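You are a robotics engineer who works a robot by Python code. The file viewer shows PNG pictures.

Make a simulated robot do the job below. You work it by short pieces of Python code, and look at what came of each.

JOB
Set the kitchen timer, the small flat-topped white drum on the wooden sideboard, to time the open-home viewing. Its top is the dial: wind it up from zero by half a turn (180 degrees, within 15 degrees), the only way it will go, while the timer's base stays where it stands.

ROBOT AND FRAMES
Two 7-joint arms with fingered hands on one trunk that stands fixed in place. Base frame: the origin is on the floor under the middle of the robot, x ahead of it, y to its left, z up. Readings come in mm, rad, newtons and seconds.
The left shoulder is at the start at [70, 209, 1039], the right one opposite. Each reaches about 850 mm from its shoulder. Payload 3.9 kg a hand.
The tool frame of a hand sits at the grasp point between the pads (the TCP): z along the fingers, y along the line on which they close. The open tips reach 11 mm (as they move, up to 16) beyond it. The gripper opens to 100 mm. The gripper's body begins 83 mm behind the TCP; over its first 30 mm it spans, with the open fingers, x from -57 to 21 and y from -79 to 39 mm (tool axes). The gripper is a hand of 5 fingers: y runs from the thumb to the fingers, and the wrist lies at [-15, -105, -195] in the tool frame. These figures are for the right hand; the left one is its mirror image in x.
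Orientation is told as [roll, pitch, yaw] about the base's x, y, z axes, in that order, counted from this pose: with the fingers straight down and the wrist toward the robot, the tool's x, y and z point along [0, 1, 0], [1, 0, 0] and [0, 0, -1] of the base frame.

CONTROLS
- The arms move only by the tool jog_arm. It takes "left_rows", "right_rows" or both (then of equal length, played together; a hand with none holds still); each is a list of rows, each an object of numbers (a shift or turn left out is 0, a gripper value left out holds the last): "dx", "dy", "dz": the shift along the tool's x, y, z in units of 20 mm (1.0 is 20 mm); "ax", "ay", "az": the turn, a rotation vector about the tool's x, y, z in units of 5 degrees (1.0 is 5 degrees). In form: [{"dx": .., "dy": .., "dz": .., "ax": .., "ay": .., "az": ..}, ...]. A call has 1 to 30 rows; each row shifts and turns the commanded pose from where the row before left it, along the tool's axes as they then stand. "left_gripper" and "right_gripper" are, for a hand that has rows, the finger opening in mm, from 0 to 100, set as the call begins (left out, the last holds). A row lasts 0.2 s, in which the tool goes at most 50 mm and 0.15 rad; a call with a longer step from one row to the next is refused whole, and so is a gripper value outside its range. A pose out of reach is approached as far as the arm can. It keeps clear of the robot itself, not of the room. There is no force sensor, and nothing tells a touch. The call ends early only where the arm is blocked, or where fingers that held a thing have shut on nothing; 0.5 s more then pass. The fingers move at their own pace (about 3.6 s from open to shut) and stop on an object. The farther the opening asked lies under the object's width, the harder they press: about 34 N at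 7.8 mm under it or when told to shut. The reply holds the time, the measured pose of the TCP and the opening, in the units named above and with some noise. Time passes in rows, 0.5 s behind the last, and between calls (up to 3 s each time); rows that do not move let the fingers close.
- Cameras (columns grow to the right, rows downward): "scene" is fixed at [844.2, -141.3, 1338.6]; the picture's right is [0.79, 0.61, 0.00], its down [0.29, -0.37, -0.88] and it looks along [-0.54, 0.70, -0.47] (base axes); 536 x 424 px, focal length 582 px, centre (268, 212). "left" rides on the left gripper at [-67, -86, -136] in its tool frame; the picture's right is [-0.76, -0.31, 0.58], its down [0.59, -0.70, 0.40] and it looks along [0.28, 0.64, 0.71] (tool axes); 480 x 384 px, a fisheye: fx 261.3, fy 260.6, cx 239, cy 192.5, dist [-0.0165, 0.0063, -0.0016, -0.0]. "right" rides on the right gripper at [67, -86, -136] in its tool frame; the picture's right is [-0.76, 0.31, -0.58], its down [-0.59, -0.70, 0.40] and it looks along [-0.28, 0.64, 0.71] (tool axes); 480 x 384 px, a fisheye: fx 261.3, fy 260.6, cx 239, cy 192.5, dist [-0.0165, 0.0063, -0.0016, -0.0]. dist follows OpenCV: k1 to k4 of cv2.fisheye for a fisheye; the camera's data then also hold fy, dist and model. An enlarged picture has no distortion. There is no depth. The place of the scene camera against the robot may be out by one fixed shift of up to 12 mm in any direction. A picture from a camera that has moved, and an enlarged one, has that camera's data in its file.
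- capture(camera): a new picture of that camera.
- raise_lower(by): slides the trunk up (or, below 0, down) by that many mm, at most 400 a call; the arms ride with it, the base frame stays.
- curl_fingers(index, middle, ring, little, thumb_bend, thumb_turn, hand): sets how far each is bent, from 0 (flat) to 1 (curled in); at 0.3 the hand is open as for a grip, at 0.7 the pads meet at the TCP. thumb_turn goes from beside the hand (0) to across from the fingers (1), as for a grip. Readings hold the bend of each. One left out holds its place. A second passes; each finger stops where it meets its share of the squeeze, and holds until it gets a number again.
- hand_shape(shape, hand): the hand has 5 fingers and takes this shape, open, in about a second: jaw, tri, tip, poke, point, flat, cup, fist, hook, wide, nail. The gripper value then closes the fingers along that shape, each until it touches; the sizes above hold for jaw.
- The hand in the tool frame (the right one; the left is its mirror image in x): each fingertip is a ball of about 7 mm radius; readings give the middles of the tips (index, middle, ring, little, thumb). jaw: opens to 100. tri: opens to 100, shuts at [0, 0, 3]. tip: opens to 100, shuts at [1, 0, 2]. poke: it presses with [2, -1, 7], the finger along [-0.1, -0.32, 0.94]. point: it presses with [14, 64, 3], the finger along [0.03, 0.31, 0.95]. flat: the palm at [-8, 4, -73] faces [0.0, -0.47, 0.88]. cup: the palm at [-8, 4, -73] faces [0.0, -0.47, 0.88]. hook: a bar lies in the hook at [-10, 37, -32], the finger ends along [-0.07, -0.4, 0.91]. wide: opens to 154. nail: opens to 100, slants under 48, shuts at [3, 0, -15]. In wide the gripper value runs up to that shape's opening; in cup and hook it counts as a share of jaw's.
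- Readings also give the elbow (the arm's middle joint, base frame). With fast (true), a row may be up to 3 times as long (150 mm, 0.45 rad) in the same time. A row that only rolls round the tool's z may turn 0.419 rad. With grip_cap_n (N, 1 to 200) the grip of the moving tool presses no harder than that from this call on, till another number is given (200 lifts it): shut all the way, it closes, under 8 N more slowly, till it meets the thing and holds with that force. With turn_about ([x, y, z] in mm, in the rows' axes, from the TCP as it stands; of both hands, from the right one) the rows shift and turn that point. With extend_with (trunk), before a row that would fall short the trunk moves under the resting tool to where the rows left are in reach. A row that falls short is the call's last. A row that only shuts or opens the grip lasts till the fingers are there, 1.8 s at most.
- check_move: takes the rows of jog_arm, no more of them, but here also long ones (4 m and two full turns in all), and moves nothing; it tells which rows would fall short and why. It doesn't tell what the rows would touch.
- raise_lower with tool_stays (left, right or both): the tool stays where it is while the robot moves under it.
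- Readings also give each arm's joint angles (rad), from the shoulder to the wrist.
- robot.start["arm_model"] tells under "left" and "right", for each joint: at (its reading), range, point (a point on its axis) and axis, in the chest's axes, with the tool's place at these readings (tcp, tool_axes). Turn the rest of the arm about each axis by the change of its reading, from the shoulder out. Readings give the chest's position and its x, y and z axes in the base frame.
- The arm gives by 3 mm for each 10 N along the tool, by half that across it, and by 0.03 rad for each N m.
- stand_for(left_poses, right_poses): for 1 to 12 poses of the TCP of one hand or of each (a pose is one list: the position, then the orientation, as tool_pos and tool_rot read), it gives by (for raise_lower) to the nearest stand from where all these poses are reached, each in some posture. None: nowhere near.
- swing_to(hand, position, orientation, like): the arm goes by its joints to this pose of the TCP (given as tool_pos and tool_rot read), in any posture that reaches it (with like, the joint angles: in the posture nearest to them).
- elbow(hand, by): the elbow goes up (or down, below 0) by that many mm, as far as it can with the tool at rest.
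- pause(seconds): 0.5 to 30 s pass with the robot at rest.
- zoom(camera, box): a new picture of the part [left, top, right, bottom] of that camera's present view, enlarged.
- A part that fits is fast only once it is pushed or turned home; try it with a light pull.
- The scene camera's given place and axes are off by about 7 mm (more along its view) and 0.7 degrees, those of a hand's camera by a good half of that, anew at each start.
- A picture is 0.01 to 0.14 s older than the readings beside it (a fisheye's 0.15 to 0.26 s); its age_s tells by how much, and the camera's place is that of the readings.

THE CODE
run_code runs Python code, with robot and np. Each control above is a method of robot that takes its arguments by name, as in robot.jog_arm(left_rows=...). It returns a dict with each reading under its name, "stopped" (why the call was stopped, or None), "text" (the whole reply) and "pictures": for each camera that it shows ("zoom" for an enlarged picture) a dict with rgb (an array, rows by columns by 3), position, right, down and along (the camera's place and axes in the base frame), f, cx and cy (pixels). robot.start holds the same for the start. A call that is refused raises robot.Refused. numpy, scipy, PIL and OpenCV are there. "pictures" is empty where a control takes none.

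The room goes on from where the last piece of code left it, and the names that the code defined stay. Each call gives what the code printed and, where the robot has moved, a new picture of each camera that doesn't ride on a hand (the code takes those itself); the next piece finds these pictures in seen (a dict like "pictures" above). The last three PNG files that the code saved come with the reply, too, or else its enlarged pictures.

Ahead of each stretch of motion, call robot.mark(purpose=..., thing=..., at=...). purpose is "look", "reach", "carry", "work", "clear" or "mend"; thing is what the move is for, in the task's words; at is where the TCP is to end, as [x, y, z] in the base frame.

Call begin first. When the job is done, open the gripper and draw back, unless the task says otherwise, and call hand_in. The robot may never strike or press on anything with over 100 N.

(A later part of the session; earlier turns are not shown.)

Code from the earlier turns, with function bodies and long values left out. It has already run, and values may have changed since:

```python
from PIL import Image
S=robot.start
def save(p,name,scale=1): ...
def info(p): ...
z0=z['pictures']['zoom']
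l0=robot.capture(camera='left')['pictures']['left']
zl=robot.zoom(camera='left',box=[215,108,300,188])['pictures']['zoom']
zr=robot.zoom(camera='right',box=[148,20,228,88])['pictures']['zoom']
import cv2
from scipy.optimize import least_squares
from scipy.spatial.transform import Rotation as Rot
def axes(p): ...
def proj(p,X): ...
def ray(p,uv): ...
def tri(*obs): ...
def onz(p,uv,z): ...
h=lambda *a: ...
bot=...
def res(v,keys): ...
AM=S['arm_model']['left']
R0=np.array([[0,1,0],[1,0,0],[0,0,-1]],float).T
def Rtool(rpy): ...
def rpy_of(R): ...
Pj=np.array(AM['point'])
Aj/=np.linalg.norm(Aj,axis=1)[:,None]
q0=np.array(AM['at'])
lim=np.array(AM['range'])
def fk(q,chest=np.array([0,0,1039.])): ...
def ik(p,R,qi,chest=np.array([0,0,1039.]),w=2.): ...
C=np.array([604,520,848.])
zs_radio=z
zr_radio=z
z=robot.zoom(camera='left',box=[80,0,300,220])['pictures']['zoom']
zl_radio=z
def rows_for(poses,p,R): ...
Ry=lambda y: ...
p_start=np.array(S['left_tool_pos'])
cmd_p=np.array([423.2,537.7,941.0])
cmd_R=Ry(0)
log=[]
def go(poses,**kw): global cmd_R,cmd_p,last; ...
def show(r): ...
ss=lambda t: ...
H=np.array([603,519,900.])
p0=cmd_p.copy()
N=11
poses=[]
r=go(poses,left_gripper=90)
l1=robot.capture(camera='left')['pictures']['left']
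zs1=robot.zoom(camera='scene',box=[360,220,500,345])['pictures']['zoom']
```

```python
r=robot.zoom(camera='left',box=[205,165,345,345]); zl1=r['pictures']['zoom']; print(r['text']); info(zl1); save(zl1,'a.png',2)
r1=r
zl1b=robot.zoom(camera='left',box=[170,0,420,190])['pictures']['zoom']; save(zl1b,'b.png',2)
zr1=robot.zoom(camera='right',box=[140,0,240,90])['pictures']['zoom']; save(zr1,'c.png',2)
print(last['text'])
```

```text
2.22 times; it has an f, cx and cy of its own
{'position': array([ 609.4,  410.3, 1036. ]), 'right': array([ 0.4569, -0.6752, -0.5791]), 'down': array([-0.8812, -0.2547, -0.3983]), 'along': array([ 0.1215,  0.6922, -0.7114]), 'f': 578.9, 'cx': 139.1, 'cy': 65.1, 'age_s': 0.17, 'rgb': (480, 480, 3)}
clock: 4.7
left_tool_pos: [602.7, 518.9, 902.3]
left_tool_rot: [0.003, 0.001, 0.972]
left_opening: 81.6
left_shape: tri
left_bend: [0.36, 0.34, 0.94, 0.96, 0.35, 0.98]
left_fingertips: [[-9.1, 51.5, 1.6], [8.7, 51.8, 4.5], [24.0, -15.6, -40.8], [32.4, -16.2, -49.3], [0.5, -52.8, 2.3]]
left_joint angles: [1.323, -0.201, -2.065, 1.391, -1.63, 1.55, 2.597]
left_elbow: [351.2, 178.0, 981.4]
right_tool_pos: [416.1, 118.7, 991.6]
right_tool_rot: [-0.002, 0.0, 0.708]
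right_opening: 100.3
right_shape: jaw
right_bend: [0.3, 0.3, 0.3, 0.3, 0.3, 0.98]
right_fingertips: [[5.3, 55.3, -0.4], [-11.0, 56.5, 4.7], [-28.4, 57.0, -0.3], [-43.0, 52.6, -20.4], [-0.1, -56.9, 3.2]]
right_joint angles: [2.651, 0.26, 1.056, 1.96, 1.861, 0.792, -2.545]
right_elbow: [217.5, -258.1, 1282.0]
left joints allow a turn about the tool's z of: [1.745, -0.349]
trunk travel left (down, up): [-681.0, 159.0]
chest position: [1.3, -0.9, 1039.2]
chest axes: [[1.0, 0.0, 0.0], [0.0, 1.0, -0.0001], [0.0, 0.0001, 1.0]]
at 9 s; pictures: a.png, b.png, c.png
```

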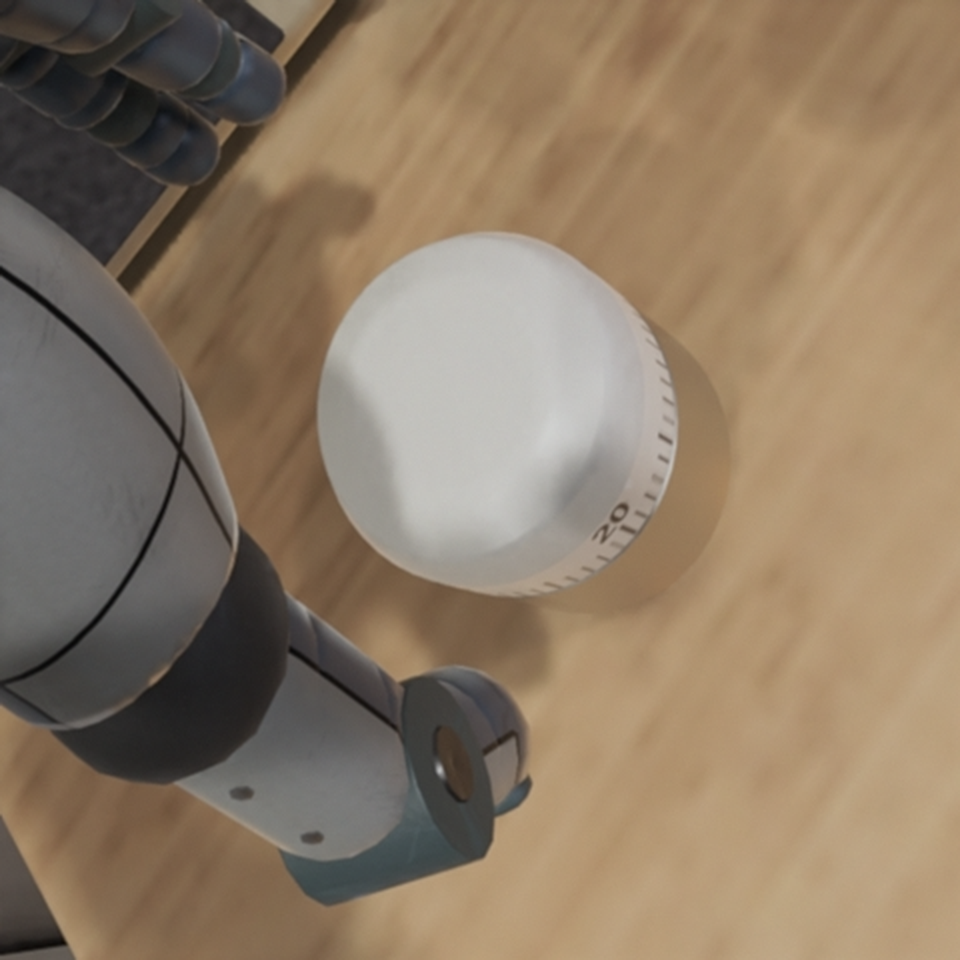

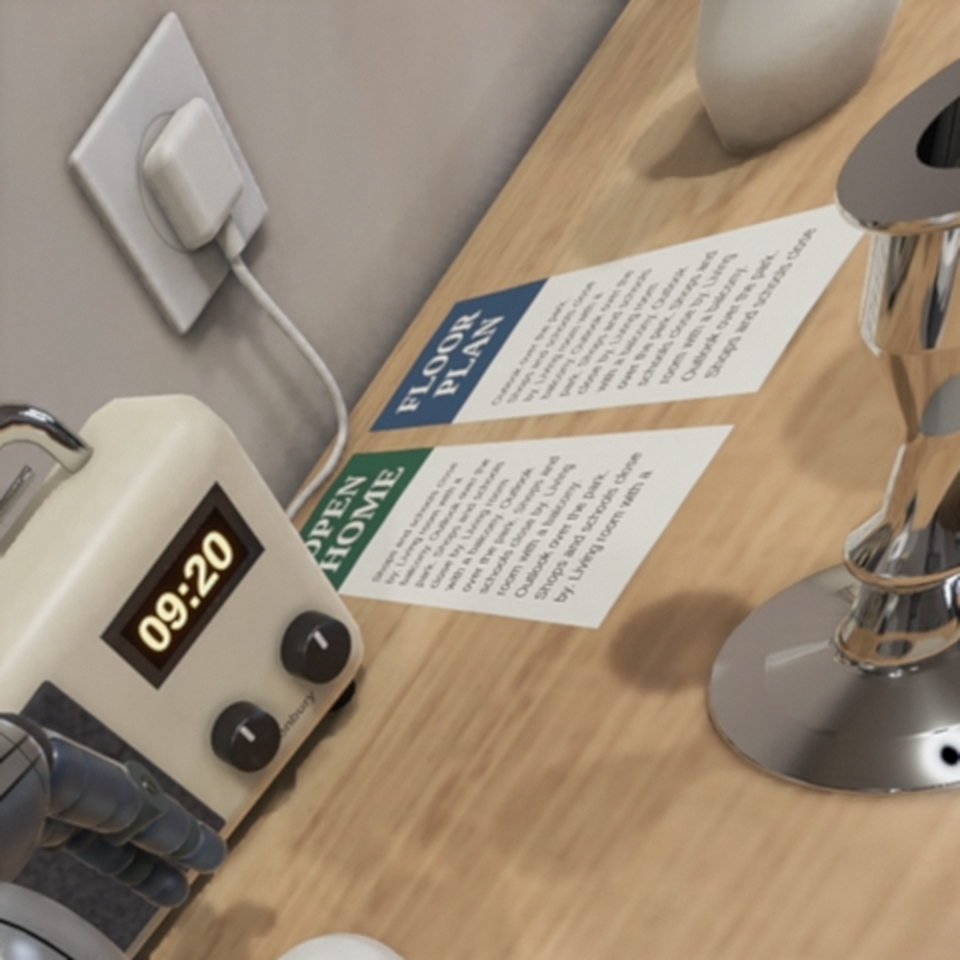

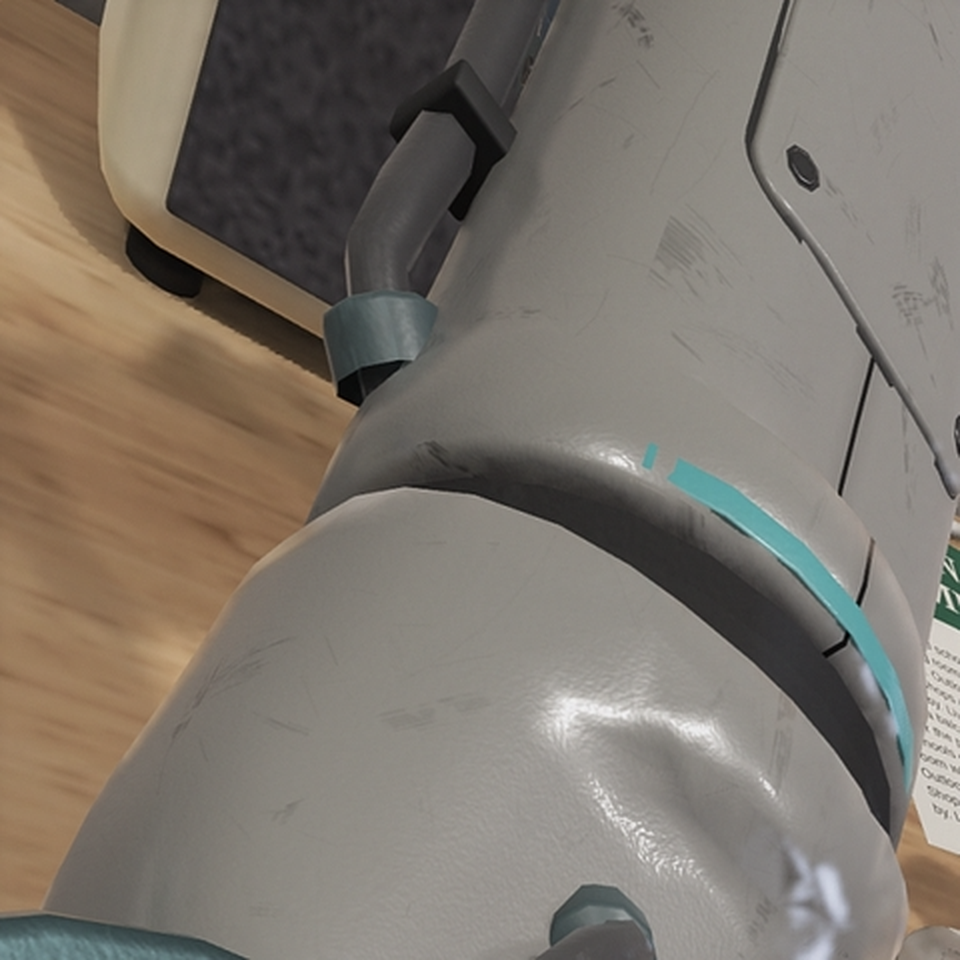

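```python
print(robot.check_move(left_rows=[{'dx':0}])['text'])
zl2=robot.zoom(camera='left',box=[240,207,340,305])['pictures']['zoom']; info(zl2); save(zl2,'a.png',2)
zl3=robot.zoom(camera='left',box=[195,160,255,220])['pictures']['zoom']; info(zl3); save(zl3,'b.png',2)
zs2=robot.zoom(camera='scene',box=[378,235,478,310])['pictures']['zoom']; info(zs2); save(zs2,'c.png',2)
```

```text
every row is in reach
left fingertips at the last pose, as now bent (base frame): [[639.0, 556.0, 900.0], [625.0, 567.0, 897.0], [574.0, 519.0, 942.0], [567.0, 524.0, 950.0], [573.0, 475.0, 898.0]]
{'position': array([ 609.4,  410.3, 1036. ]), 'right': array([ 0.4569, -0.6752, -0.5791]), 'down': array([-0.8812, -0.2547, -0.3983]), 'along': array([ 0.1215,  0.6922, -0.7114]), 'f': 1102.4, 'cx': -4.6, 'cy': -61.2, 'age_s': 0.176, 'rgb': (480, 480, 3)}
{'position': array([ 609.4,  410.3, 1036. ]), 'right': array([ 0.4569, -0.6752, -0.5791]), 'down': array([-0.8812, -0.2547, -0.3983]), 'along': array([ 0.1215,  0.6922, -0.7114]), 'f': 1790.6, 'cx': 337.6, 'cy': 257.3, 'age_s': 0.187, 'rgb': (480, 480, 3)}
{'position': array([ 844.2, -141.3, 1338.6]), 'right': array([0.79  , 0.6131, 0.    ]), 'down': array([ 0.2879, -0.371 , -0.8829]), 'along': array([-0.5413,  0.6975, -0.4696]), 'f': 3122.0, 'cx': -589.6, 'cy': -112.3, 'age_s': 0.082, 'rgb': (424, 536, 3)}
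at 12 s; pictures: scene, a.png, b.png, c.png
```

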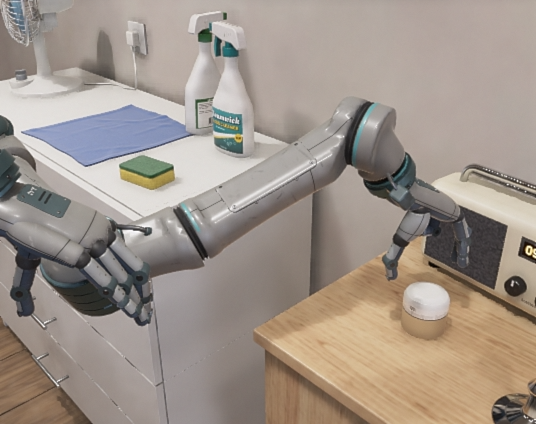

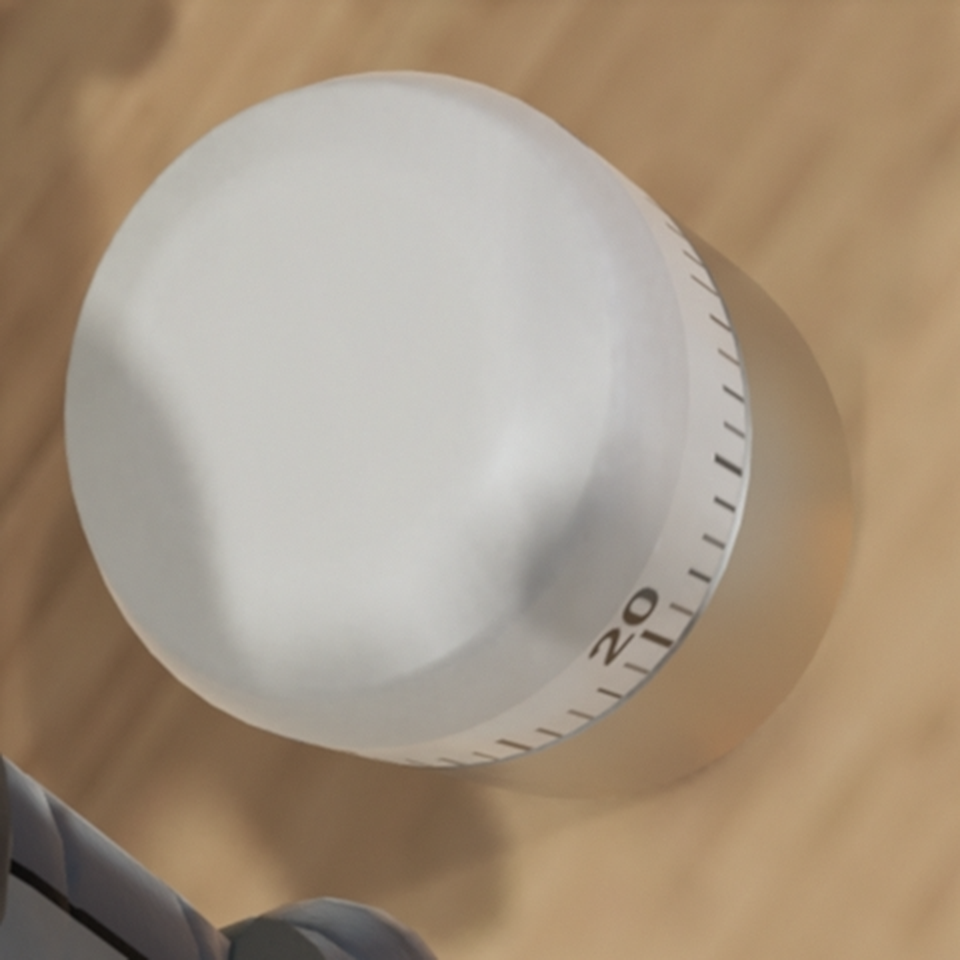

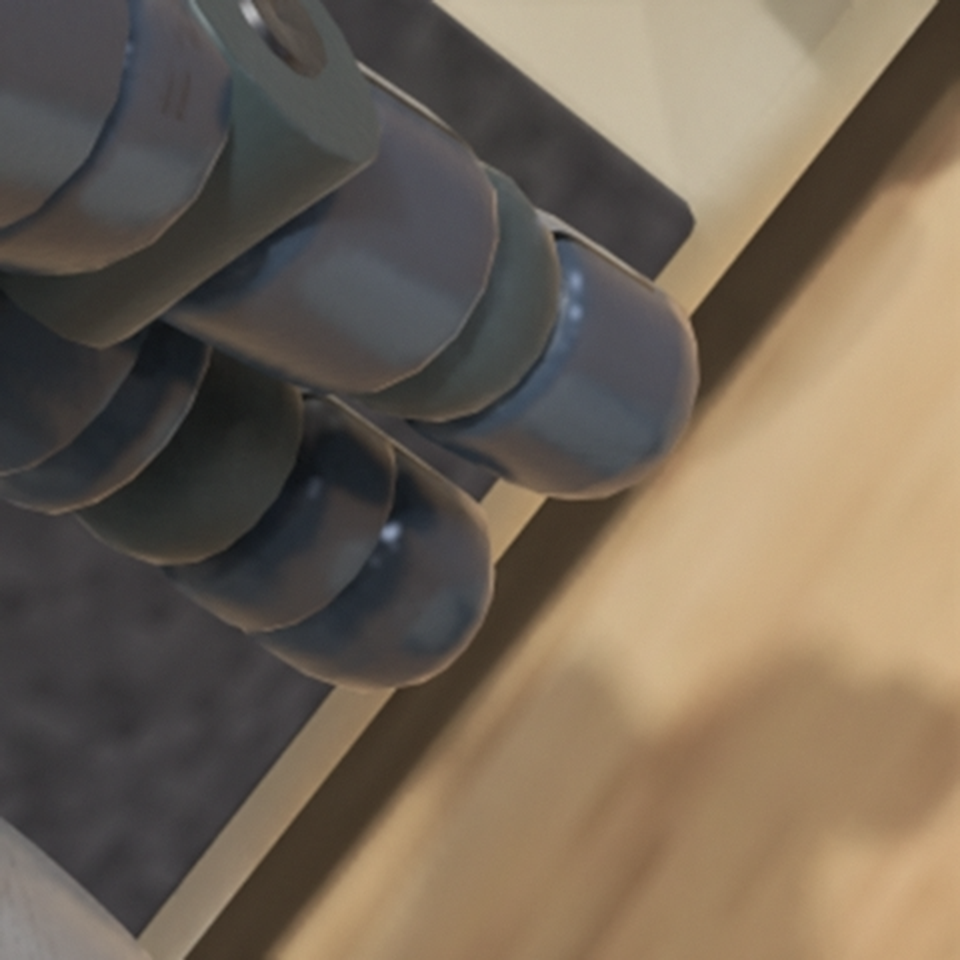

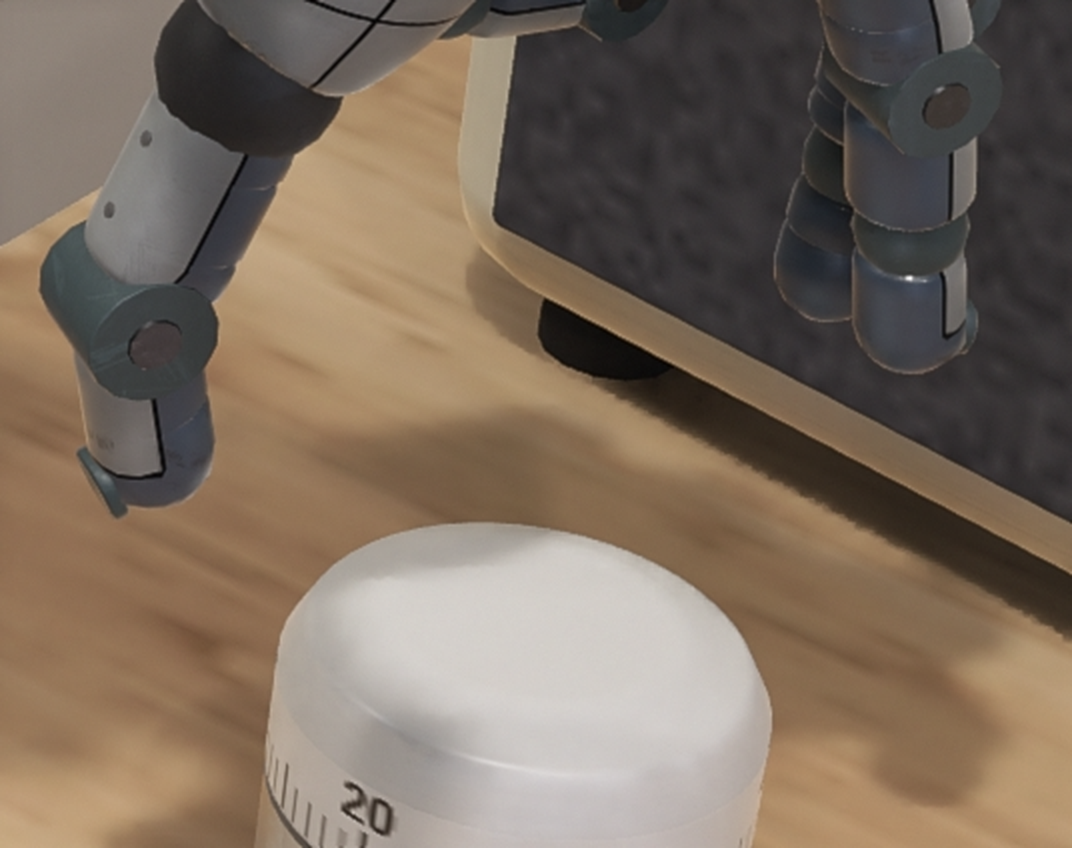

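```python
h=lambda *a:(np.array(a,float)+0.5)/2-0.5
def adj(p,d):
    q=dict(p); A=axes(p); q['position']=np.array(p['position'])+A.T@d[:3]
    B=Rot.from_rotvec(np.radians(d[3:])).as_matrix()@A
    q['right'],q['down'],q['along']=B; return q
ticks=[('L',zl,0,(350,690)),('L',zl,5,(466,656)),('L',zl,10,(568,568)),('L',zl,15,(628,453)),
 ('R',zr,10,(423,519)),('R',zr,15,(483,585)),('R',zr,20,(558,632)),('R',zr,25,(625,645)),
 ('S',z0,15,(329,428)),('S',z0,20,(401,495)),('S',z0,25,(515,536)),('S',z0,30,(638,541)),('S',z0,35,(730,510)),
 ('L',zl2,15,(529,750)),('L',zl2,20,(669,645)),('L',zl2,25,(741,472)),('L',zl2,30,(716,293))]
bots=[('L',zl,bot['l']),('R',zr,bot['r']),('S',z0,bot['s'])]
feats={'gLL':[('S',zs_radio,(572,463)),('R',zr_radio,(121,238))],
 'gLR':[('S',zs_radio,(886,623)),('R',zr_radio,(350,371)),('L',zl3,(698,221))],
 'gUR':[('S',zs_radio,(945,338)),('R',zr_radio,(442,180)),('L',zl1b,(46,681))],
 'dUL':[('S',zs_radio,(1012,385)),('R',zr_radio,(474,221)),('L',zl1b,(101,638))],
 'dLL':[('S',zs_radio,(991,470)),('R',zr_radio,(444,279)),('L',zl1b,(159,690))],
 'dUR':[('R',zr_radio,(569,290)),('L',zl1b,(217,482)),('L',zl_radio,(449,570))],
 'dLR':[('R',zr_radio,(538,342)),('L',zl1b,(266,548)),('L',zl_radio,(495,602))],
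 'lf1':[('R',zr_radio,(545,591)),('L',zl_radio,(694,580)),('L',zl1b,(598,628))],
 'lf2':[('L',zl_radio,(673,503)),('L',zl1b,(734,424))],
 'lf3':[('L',zl_radio,(669,491)),('L',zl1b,(757,391))],
 'lf4':[('R',zr_radio,(739,668)),('L',zl_radio,(653,430))],
 'lf5':[('R',zr_radio,(587,443)),('L',zl1b,(370,431))],
 'so1':[('R',zr_radio,(694,123)),('L',zl_radio,(198,565)),('L',zl1b,(68,160))],
 'so2':[('R',zr_radio,(771,198)),('L',zl_radio,(226,495)),('L',zl1b,(171,10))]}
# tool pose now, from the camera's given pose
Rs=Rtool(S['left_tool_rot']); mount_R=axes(l0)@Rs; mount_p=Rs.T@(l0['position']-np.array(S['left_tool_pos']))
def toolpose(p):
    R=axes(p).T@mount_R; return np.array(p['position'])-R@mount_p,R
tp,tR=toolpose(zl2); print(tp,np.degrees(rpy_of(tR)),mount_p)
tipsW=tp+np.array(last['left_fingertips'])@tR.T; print(tipsW.round(1))
tipsW=0.5*(tipsW+np.array([[639.0,556,900],[625,567,897],[574,519,942],[567,524,950],[573,475,898]]))
known=[('L',zl3,tipsW[0],(582,381)),('L',zl3,tipsW[1],(378,573)),('S',zs2,tipsW[0],(910,316)),('S',zs2,tipsW[1],(831,266)),('S',zs2,tipsW[4],(150,444))]
names=list(feats)
X0=np.array([tri(*[(p,h(*uv)) for k,p,uv in feats[n]])[0] for n in names])
def perp(p,uv,X):
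    o,d=ray(p,h(*uv)); v=X-o; return v-d*(d@v)
def BA(v,wk=1/0.8):
    D={'L':v[0:6],'R':v[6:12],'S':v[12:18]}; cx,cy,zt,R,th,zb=v[18:24]; X=v[24:].reshape(-1,3); out=[]
    out+=[D['L']/[2.3,2.3,2.3,.25,.25,.25],D['R']/[2.3,2.3,2.3,.25,.25,.25],D['S']/[7,7,9,.45,.45,.45]]
    for k,p,n,uv in ticks:
        a=np.radians(th+6*n); out.append(perp(adj(p,D[k]),uv,np.array([cx+R*np.cos(a),cy+R*np.sin(a),zt]))/0.4)
    for k,p,l in bots:
        q=adj(p,D[k])
        out.append([(np.hypot(*(onz(q,h(*uv),zb)[:2]-[cx,cy]))-R)/1.2 for uv in l])
    for n,x in zip(names,X):
        for k,p,uv in feats[n]: out.append(perp(adj(p,D[k]),uv,x)/0.8)
    for k,p,x,uv in known: out.append(perp(adj(p,D[k]),uv,x)*wk)
    return np.concatenate(out)
v0=np.r_[np.zeros(18),603,519,838,30,140,806,X0.ravel()]
for wk in [0.01,1/0.8]:
    rb=least_squares(BA,v0,args=(wk,)); cov=np.linalg.inv(rb.jac.T@rb.jac)
    print(rb.x[:18].round(2).reshape(3,6)); print(rb.x[18:24].round(1),np.sqrt(np.diag(cov))[18:24].round(2),rb.cost, (rb.fun[-15:]/wk).round(1))
DL,DR,DS=rb.x[:18].reshape(3,6); T0=rb.x[18:24].copy()
print({n:x.round(1).tolist() for n,x in zip(names,rb.x[24:].reshape(-1,3))})
def overlay(p,D,T,zs,name,scale=2):
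    im=cv2.resize(np.asarray(p['rgb']).astype(np.uint8),None,fx=scale,fy=scale,interpolation=cv2.INTER_CUBIC).copy(); q=adj(p,D)
    for z,R in zs:
        a=np.radians(np.arange(0,360,6)+T[4]); P=np.c_[T[0]+R*np.cos(a),T[1]+R*np.sin(a),np.full(len(a),z)]
        for u in (proj(q,P)+.5)*scale-.5: cv2.circle(im,(int(round(u[0])),int(round(u[1]))),2,(255,0,0),-1)
    Image.fromarray(im).save(name)
zs=[(T0[5],T0[3]),(T0[2],T0[3]),(T0[2]+14,T0[3]),(T0[2]+25,T0[3]-5)]
overlay(zl,DL,T0,zs,'a.png');overlay(zl2,DL,T0,zs,'b.png');overlay(z0,DS,T0,zs,'c.png')
```

```text
[601.88904446 518.70063326 901.09874628] [ 0.17266135 -0.10049476 56.05749525] [ -66.350448    -85.49841437 -135.25198406]
[[638.2 556.3 899.6]
 [623.6 566.5 896.7]
 [573.3 519.  941.9]
 [566.  523.2 950.5]
 [572.  475.2 898.7]]
[[-1.84 -1.96  2.01  0.07  0.03 -0.12]
 [ 1.7   1.85  0.32  0.04 -0.35 -0.02]
 [-0.89  1.59  9.18 -0.4  -0.1  -0.57]]
[608.5 520.4 837.9  31.3 137.5 804.1] [0.61 0.64 2.07 0.19 0.41 2.18] 12.724888860393952 [-0.1 -0.7 -0.8 -0.3 -0.8 -0.9  0.3 -1.1 -1.9  0.1 -1.  -1.7 -0.6 -1.
 -1.1]
[[-0.95 -1.26  2.74  0.1  -0.01 -0.18]
 [ 0.95  2.76  0.18  0.11 -0.31 -0.03]
 [-2.42  2.39  9.2  -0.37 -0.17 -0.63]]
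[608.3 520.2 836.   31.3 137.4 802.1] [0.4  0.54 0.6  0.18 0.37 0.71] 14.031901262755538 [ 0.1  0.2  0.2 -0.2  0.1  0.1  0.2 -0.2 -0.5 -0.  -0.2 -0.3 -0.6 -0.1
  0.2]
{'gLL': [544.1, 661.1, 828.3], 'gLR': [669.6, 628.0, 827.9], 'gUR': [669.4, 628.6, 935.7], 'dUL': [692.5, 622.6, 929.3], 'dLL': [692.3, 621.8, 898.6], 'dUR': [755.9, 604.8, 929.7], 'dLR': [754.8, 602.2, 900.2], 'lf1': [798.4, 518.6, 800.3], 'lf2': [898.1, 502.9, 798.6], 'lf3': [913.1, 500.0, 799.6], 'lf4': [1006.1, 483.6, 801.0], 'lf5': [948.8, 705.7, 799.4], 'so1': [910.7, 759.7, 990.9], 'so2': [990.3, 740.5, 991.3]}
at 12 s; pictures: a.png, b.png, c.png
```

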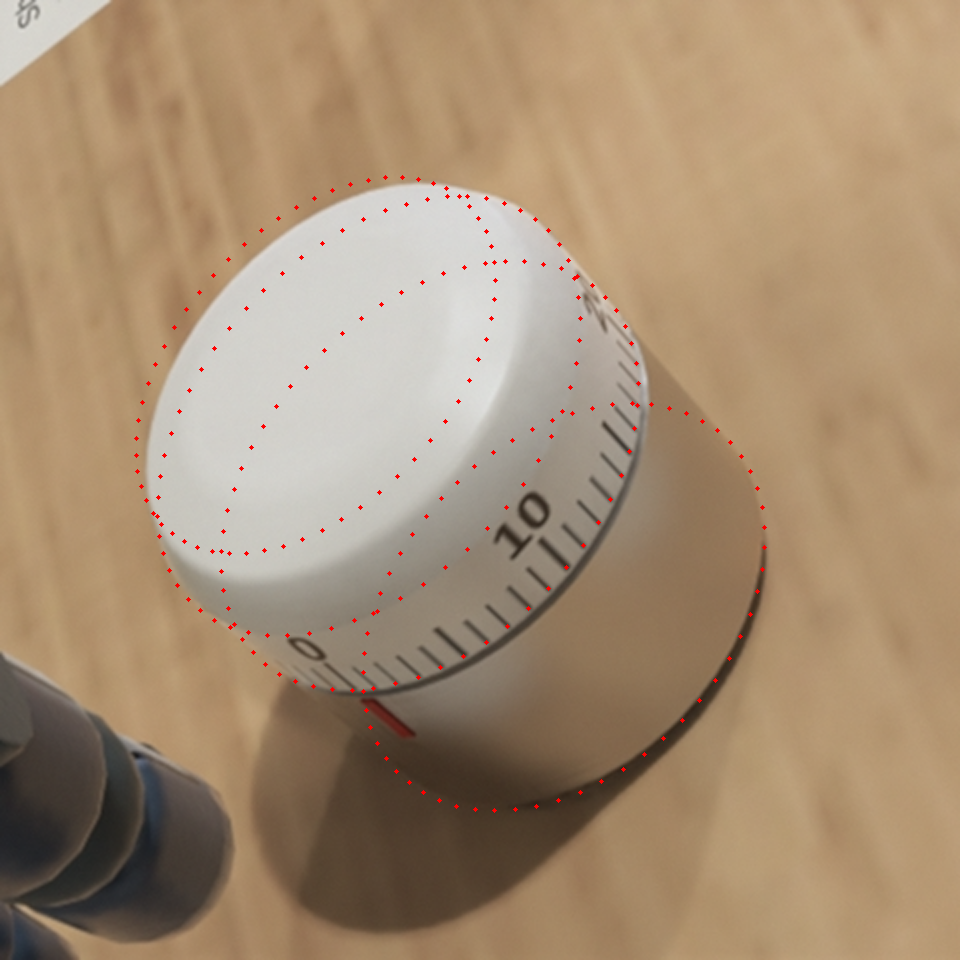

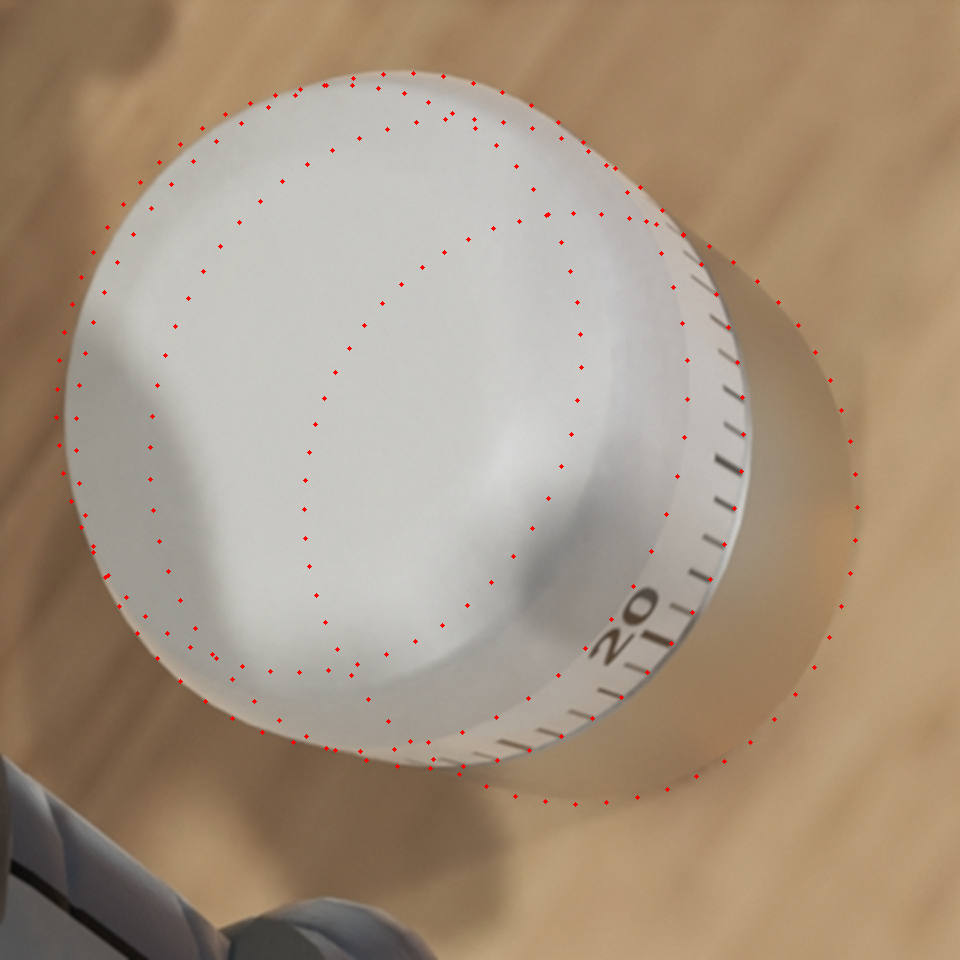

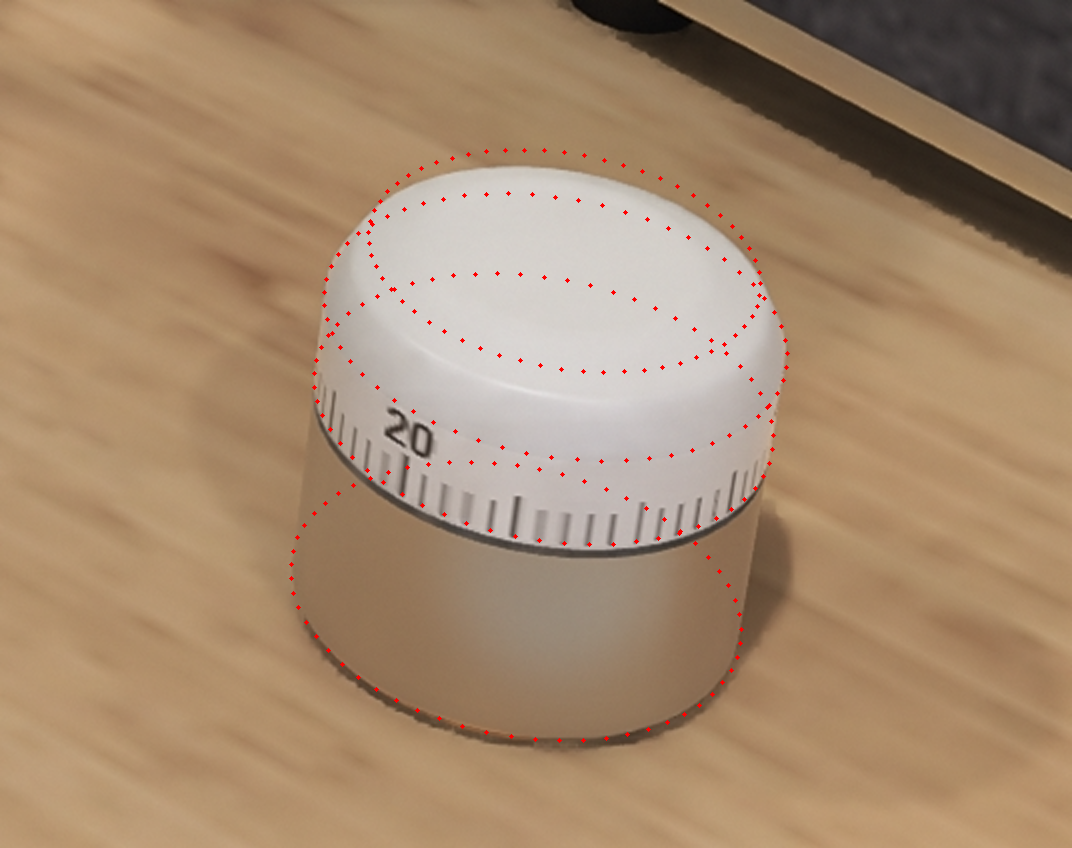

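```python
G=np.array([608.8,520.4,849.0])
p0=cmd_p.copy(); N=6; poses=[]
for i in range(1,N+1):
    s=ss(i/N); s2=ss(min(1,i/3)); p=p0+(G-p0)*[s2,s2,s]; poses.append((p,Ry(56+4*s)))
chk=robot.check_move(left_rows=rows_for(poses+[(G-[0,0,3],Ry(y)) for y in range(54,-37,-6)],cmd_p,cmd_R))['text']; print(chk)
if chk.startswith('every row'):
    robot.mark(purpose='reach',thing="kitchen timer's dial",at=G.tolist())
    r=go(poses,left_gripper=78); print(r['left_elbow'],r['right_tool_pos'])
    zs3=robot.zoom(camera='scene',box=[375,255,480,345])['pictures']['zoom']; save(zs3,'a.png',2)
    zl4=robot.zoom(camera='left',box=[195,165,345,320])['pictures']['zoom']; overlay(zl4,DL,T0,zs[:3],'b.png')
    tp,tR=toolpose(zl4); print(tp,np.degrees(rpy_of(tR))); print((tp+np.array(last['left_fingertips'])@tR.T).round(1))
```

```text
every row is in reach
left fingertips at the last pose, as now bent (base frame): [[645.0, 483.0, 846.0], [656.0, 497.0, 843.0], [610.0, 549.0, 888.0], [615.0, 557.0, 896.0], [566.0, 552.0, 844.0]]
stopped None t 15.9
 pos [607.6, 521.9, 849.3] rot [ 0.11 -0.06 59.7 ] open 78.5 bend [0.39, 0.39, 0.93, 0.96, 0.38, 0.99]
 tips [[-9.3, 44.4, 3.3], [8.9, 46.0, 3.9], [23.1, -17.4, -40.2], [32.4, -16.2, -49.3], [0.9, -47.0, 3.4]] 
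 q [1.223, -0.197, -2.059, 1.356, -1.578, 1.463, 2.756] chest [1.3, -0.8, 1039.5]
[346.4, 176.3, 955.3] [416.1, 118.7, 991.6]
[607.87545983 522.52393194 849.32949833] [ 0.24036424 -0.06825186 59.68184766]
[[638.3 556.2 846. ]
 [623.4 566.7 845.5]
 [579.3 519.  889.6]
 [571.9 524.7 898.7]
 [583.4 482.4 845.9]]
at 16 s; pictures: scene, a.png, b.png
```

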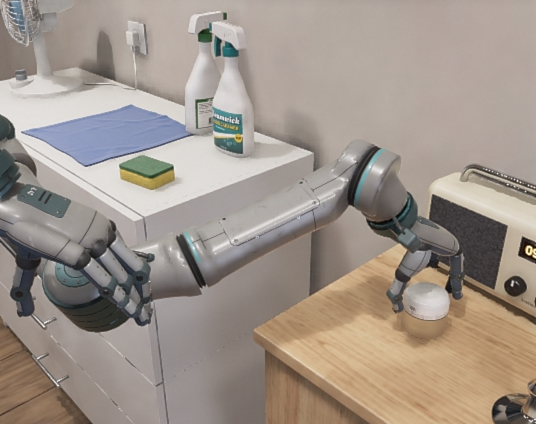

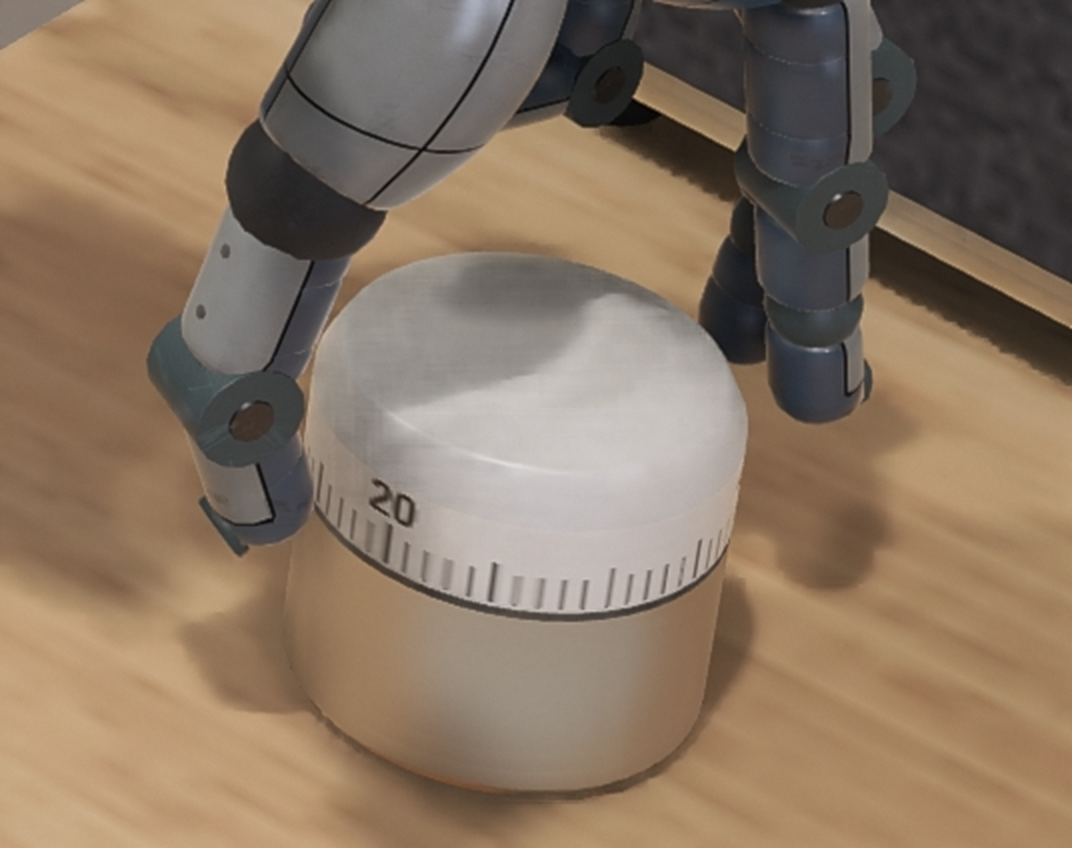

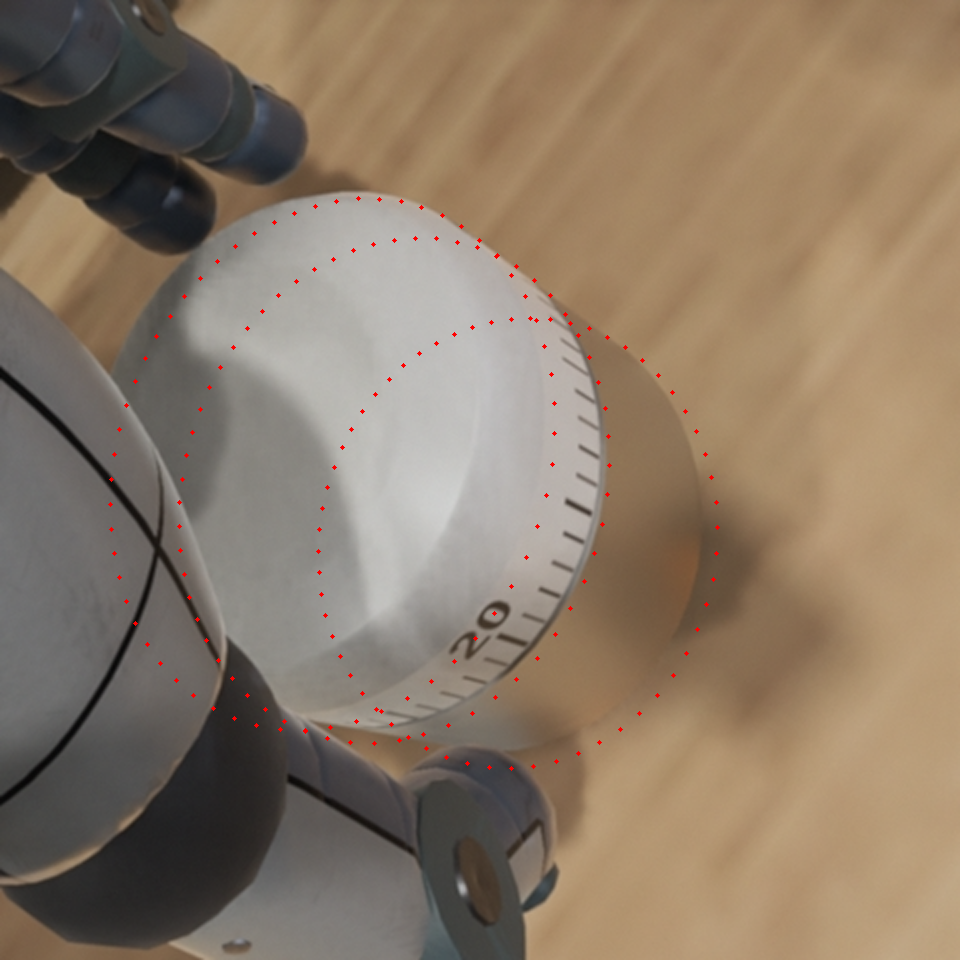

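```python
zl4=robot.zoom(camera='left',box=[195,165,345,320])['pictures']['zoom']; overlay(zl4,DL,T0,zs[:3],'b.png')
tp,tR=toolpose(zl4); print(tp,np.degrees(rpy_of(tR))); print((tp+np.array(last['left_fingertips'])@tR.T).round(1))
print(robot.check_move(left_rows=[{'dx':0}])['text'])
save(zl4,'a.png',2)
```

```text
[607.87545983 522.52393194 849.32949833] [ 0.24036424 -0.06825186 59.68184766]
[[638.3 556.2 846. ]
 [623.4 566.7 845.5]
 [579.3 519.  889.6]
 [571.9 524.7 898.7]
 [583.4 482.4 845.9]]
every row is in reach
left fingertips at the last pose, as now bent (base frame): [[639.0, 555.0, 847.0], [624.0, 565.0, 846.0], [579.0, 518.0, 890.0], [572.0, 523.0, 899.0], [585.0, 480.0, 847.0]]
at 16 s; pictures: scene, b.png, a.png
```

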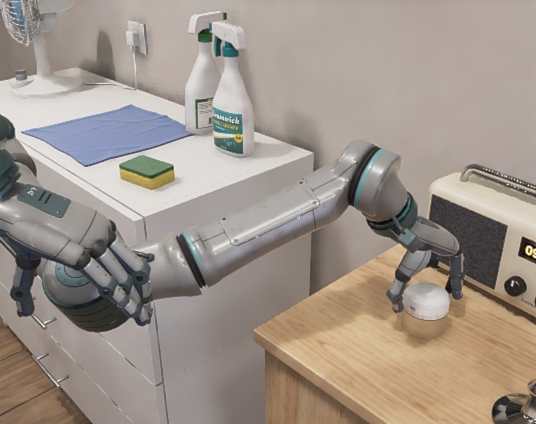

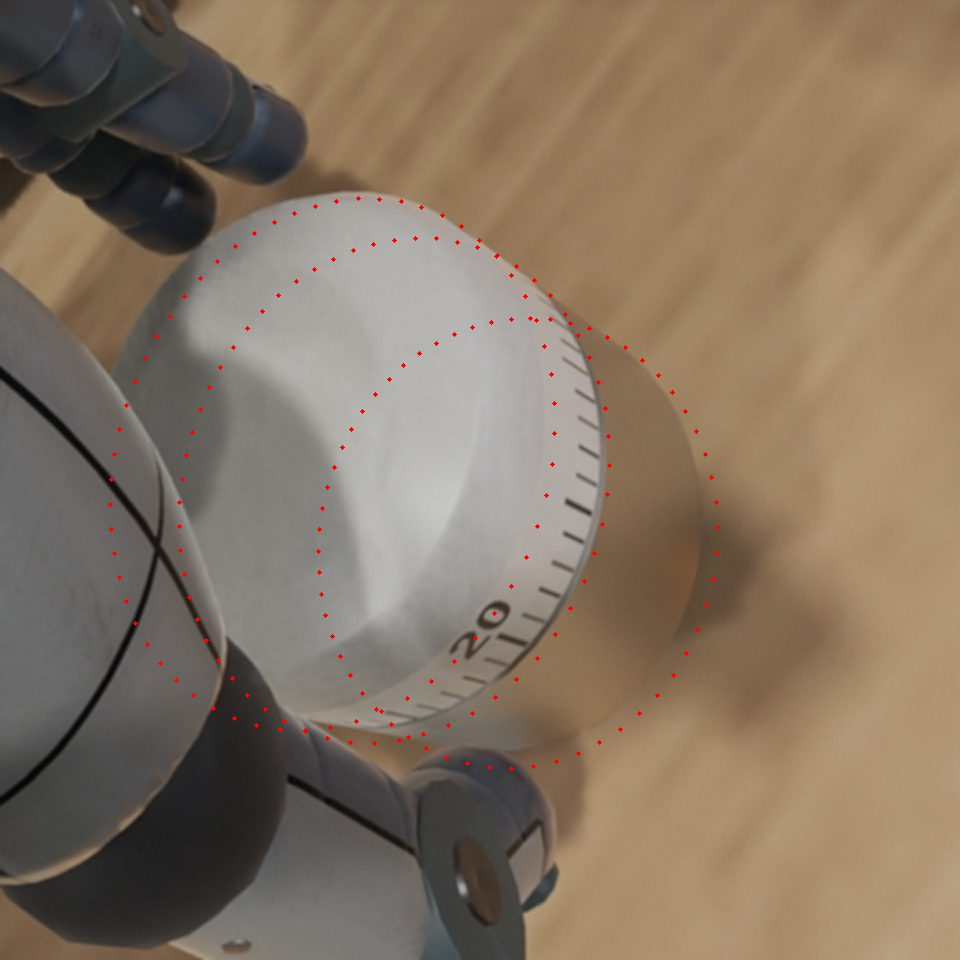

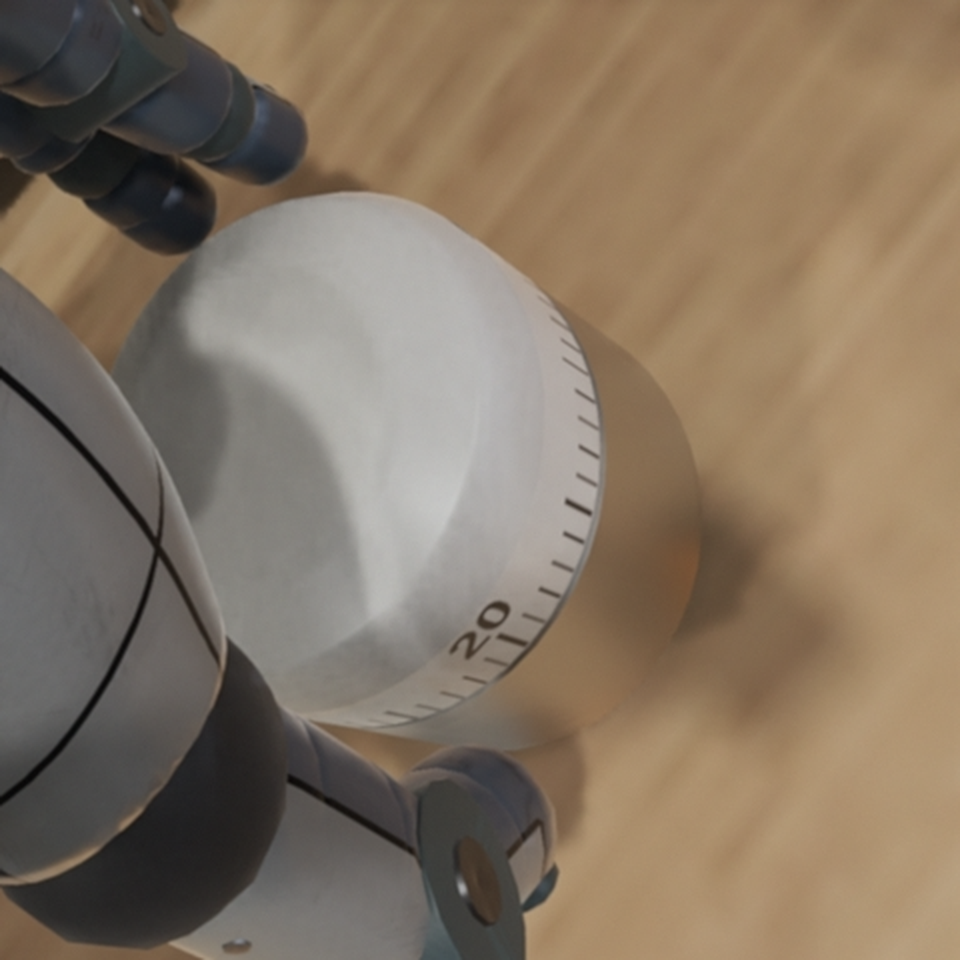

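```python
def fit_ticks(p,D,tk,T,fixz=True):
    q=adj(p,D)
    def f(v):
        o=[perp(q,uv,np.array([v[0]+T[3]*np.cos(np.radians(v[3]+6*n)),v[1]+T[3]*np.sin(np.radians(v[3]+6*n)),v[2]]))/0.2 for n,uv in tk]
        return np.r_[np.concatenate(o),(v[2]-T[2])/0.7]
    r=least_squares(f,[T[0],T[1],T[2],T[4]]); return r.x,r.cost
v,c=fit_ticks(zl4,DL,[(15,(411,722)),(20,(526,645)),(25,(591,513)),(30,(588,374))],T0); print(v,c)
print('timer in tool',tR.T@(v[:3]-tp))
for uv,z in [((259,136),846),((167,205),845.5),((483,815),845.9)]:
    print('tip via hand cam',(tR.T@(onz(adj(zl4,DL),h(*uv),z)-tp)).round(1))
v2,c=fit_ticks(zs3,DS,[(15,(317,500)),(20,(385,563)),(25,(492,601)),(30,(609,606)),(35,(696,578))],T0); print(v2,c)
for z in [846,847]:
    P=np.array([onz(adj(zs3,DS),h(*uv),zz) for uv,zz in [((814,377),z),((745,318),z-.7),((264,496),z)]]); print(P.round(1), ((P[0]+P[1])/4+P[2]/2).round(1))
```

```text
[608.77070277 521.99645645 836.07750198 137.03025447] 0.8086588229877171
timer in tool [-1.09466057 -0.01920203 13.2475072 ]
tip via hand cam [-9.4 46.3  3.3]
tip via hand cam [ 8.3 47.4  3.9]
tip via hand cam [ -2.6 -45.6   3.4]
[608.44474852 519.78730929 836.10603096 137.36886918] 2.4085689854413137
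[[638.1 556.2 846. ]
 [623.7 565.6 845.3]
 [585.5 480.5 846. ]] [608.2 520.7 845.8]
[[638.5 554.8 847. ]
 [624.2 564.2 846.3]
 [586.1 479.2 847. ]] [608.7 519.4 846.8]
at 16 s; pictures: none, as the robot has not moved
```

```python
r=go([(cmd_p.copy(),cmd_R)],left_gripper=0,grip_cap_n=25)
zs4=robot.zoom(camera='scene',box=[375,255,480,345])['pictures']['zoom']; save(zs4,'a.png',2)
if r['stopped'] is None and 52<r['left_opening']<68:
    robot.mark(purpose='work',thing="kitchen timer's dial",at=(G-[0,0,4.5]).tolist())
    r=go([(G-[0,0,2.5],cmd_R),(G-[0,0,4.5],cmd_R)])
    zs5=robot.zoom(camera='scene',box=[375,255,480,345])['pictures']['zoom']; save(zs5,'b.png',2)
zl5=robot.zoom(camera='left',box=[195,165,345,320])['pictures']['zoom']; save(zl5,'c.png',2)
tp,tR=toolpose(zl5); print(tp,np.degrees(rpy_of(tR)))
```

```text
stopped None t 17.8
 pos [607.6, 520.8, 850.4] rot [ 0.    0.06 59.7 ] open 51.2 bend [0.49, 0.49, 0.97, 1.0, 0.49, 1.0]
 tips [[-8.7, 32.9, 4.2], [8.8, 33.4, 3.8], [23.2, -17.6, -46.9], [31.7, -17.1, -56.0], [0.3, -35.9, 2.5]] 
 q [1.225, -0.197, -2.059, 1.356, -1.58, 1.466, 2.754] chest [1.1, -1.0, 1039.5]
[607.60749298 521.88689962 849.52571792] [1.04840056e-01 2.94529622e-02 5.95898110e+01]
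at 18 s; pictures: scene, a.png, c.png
```

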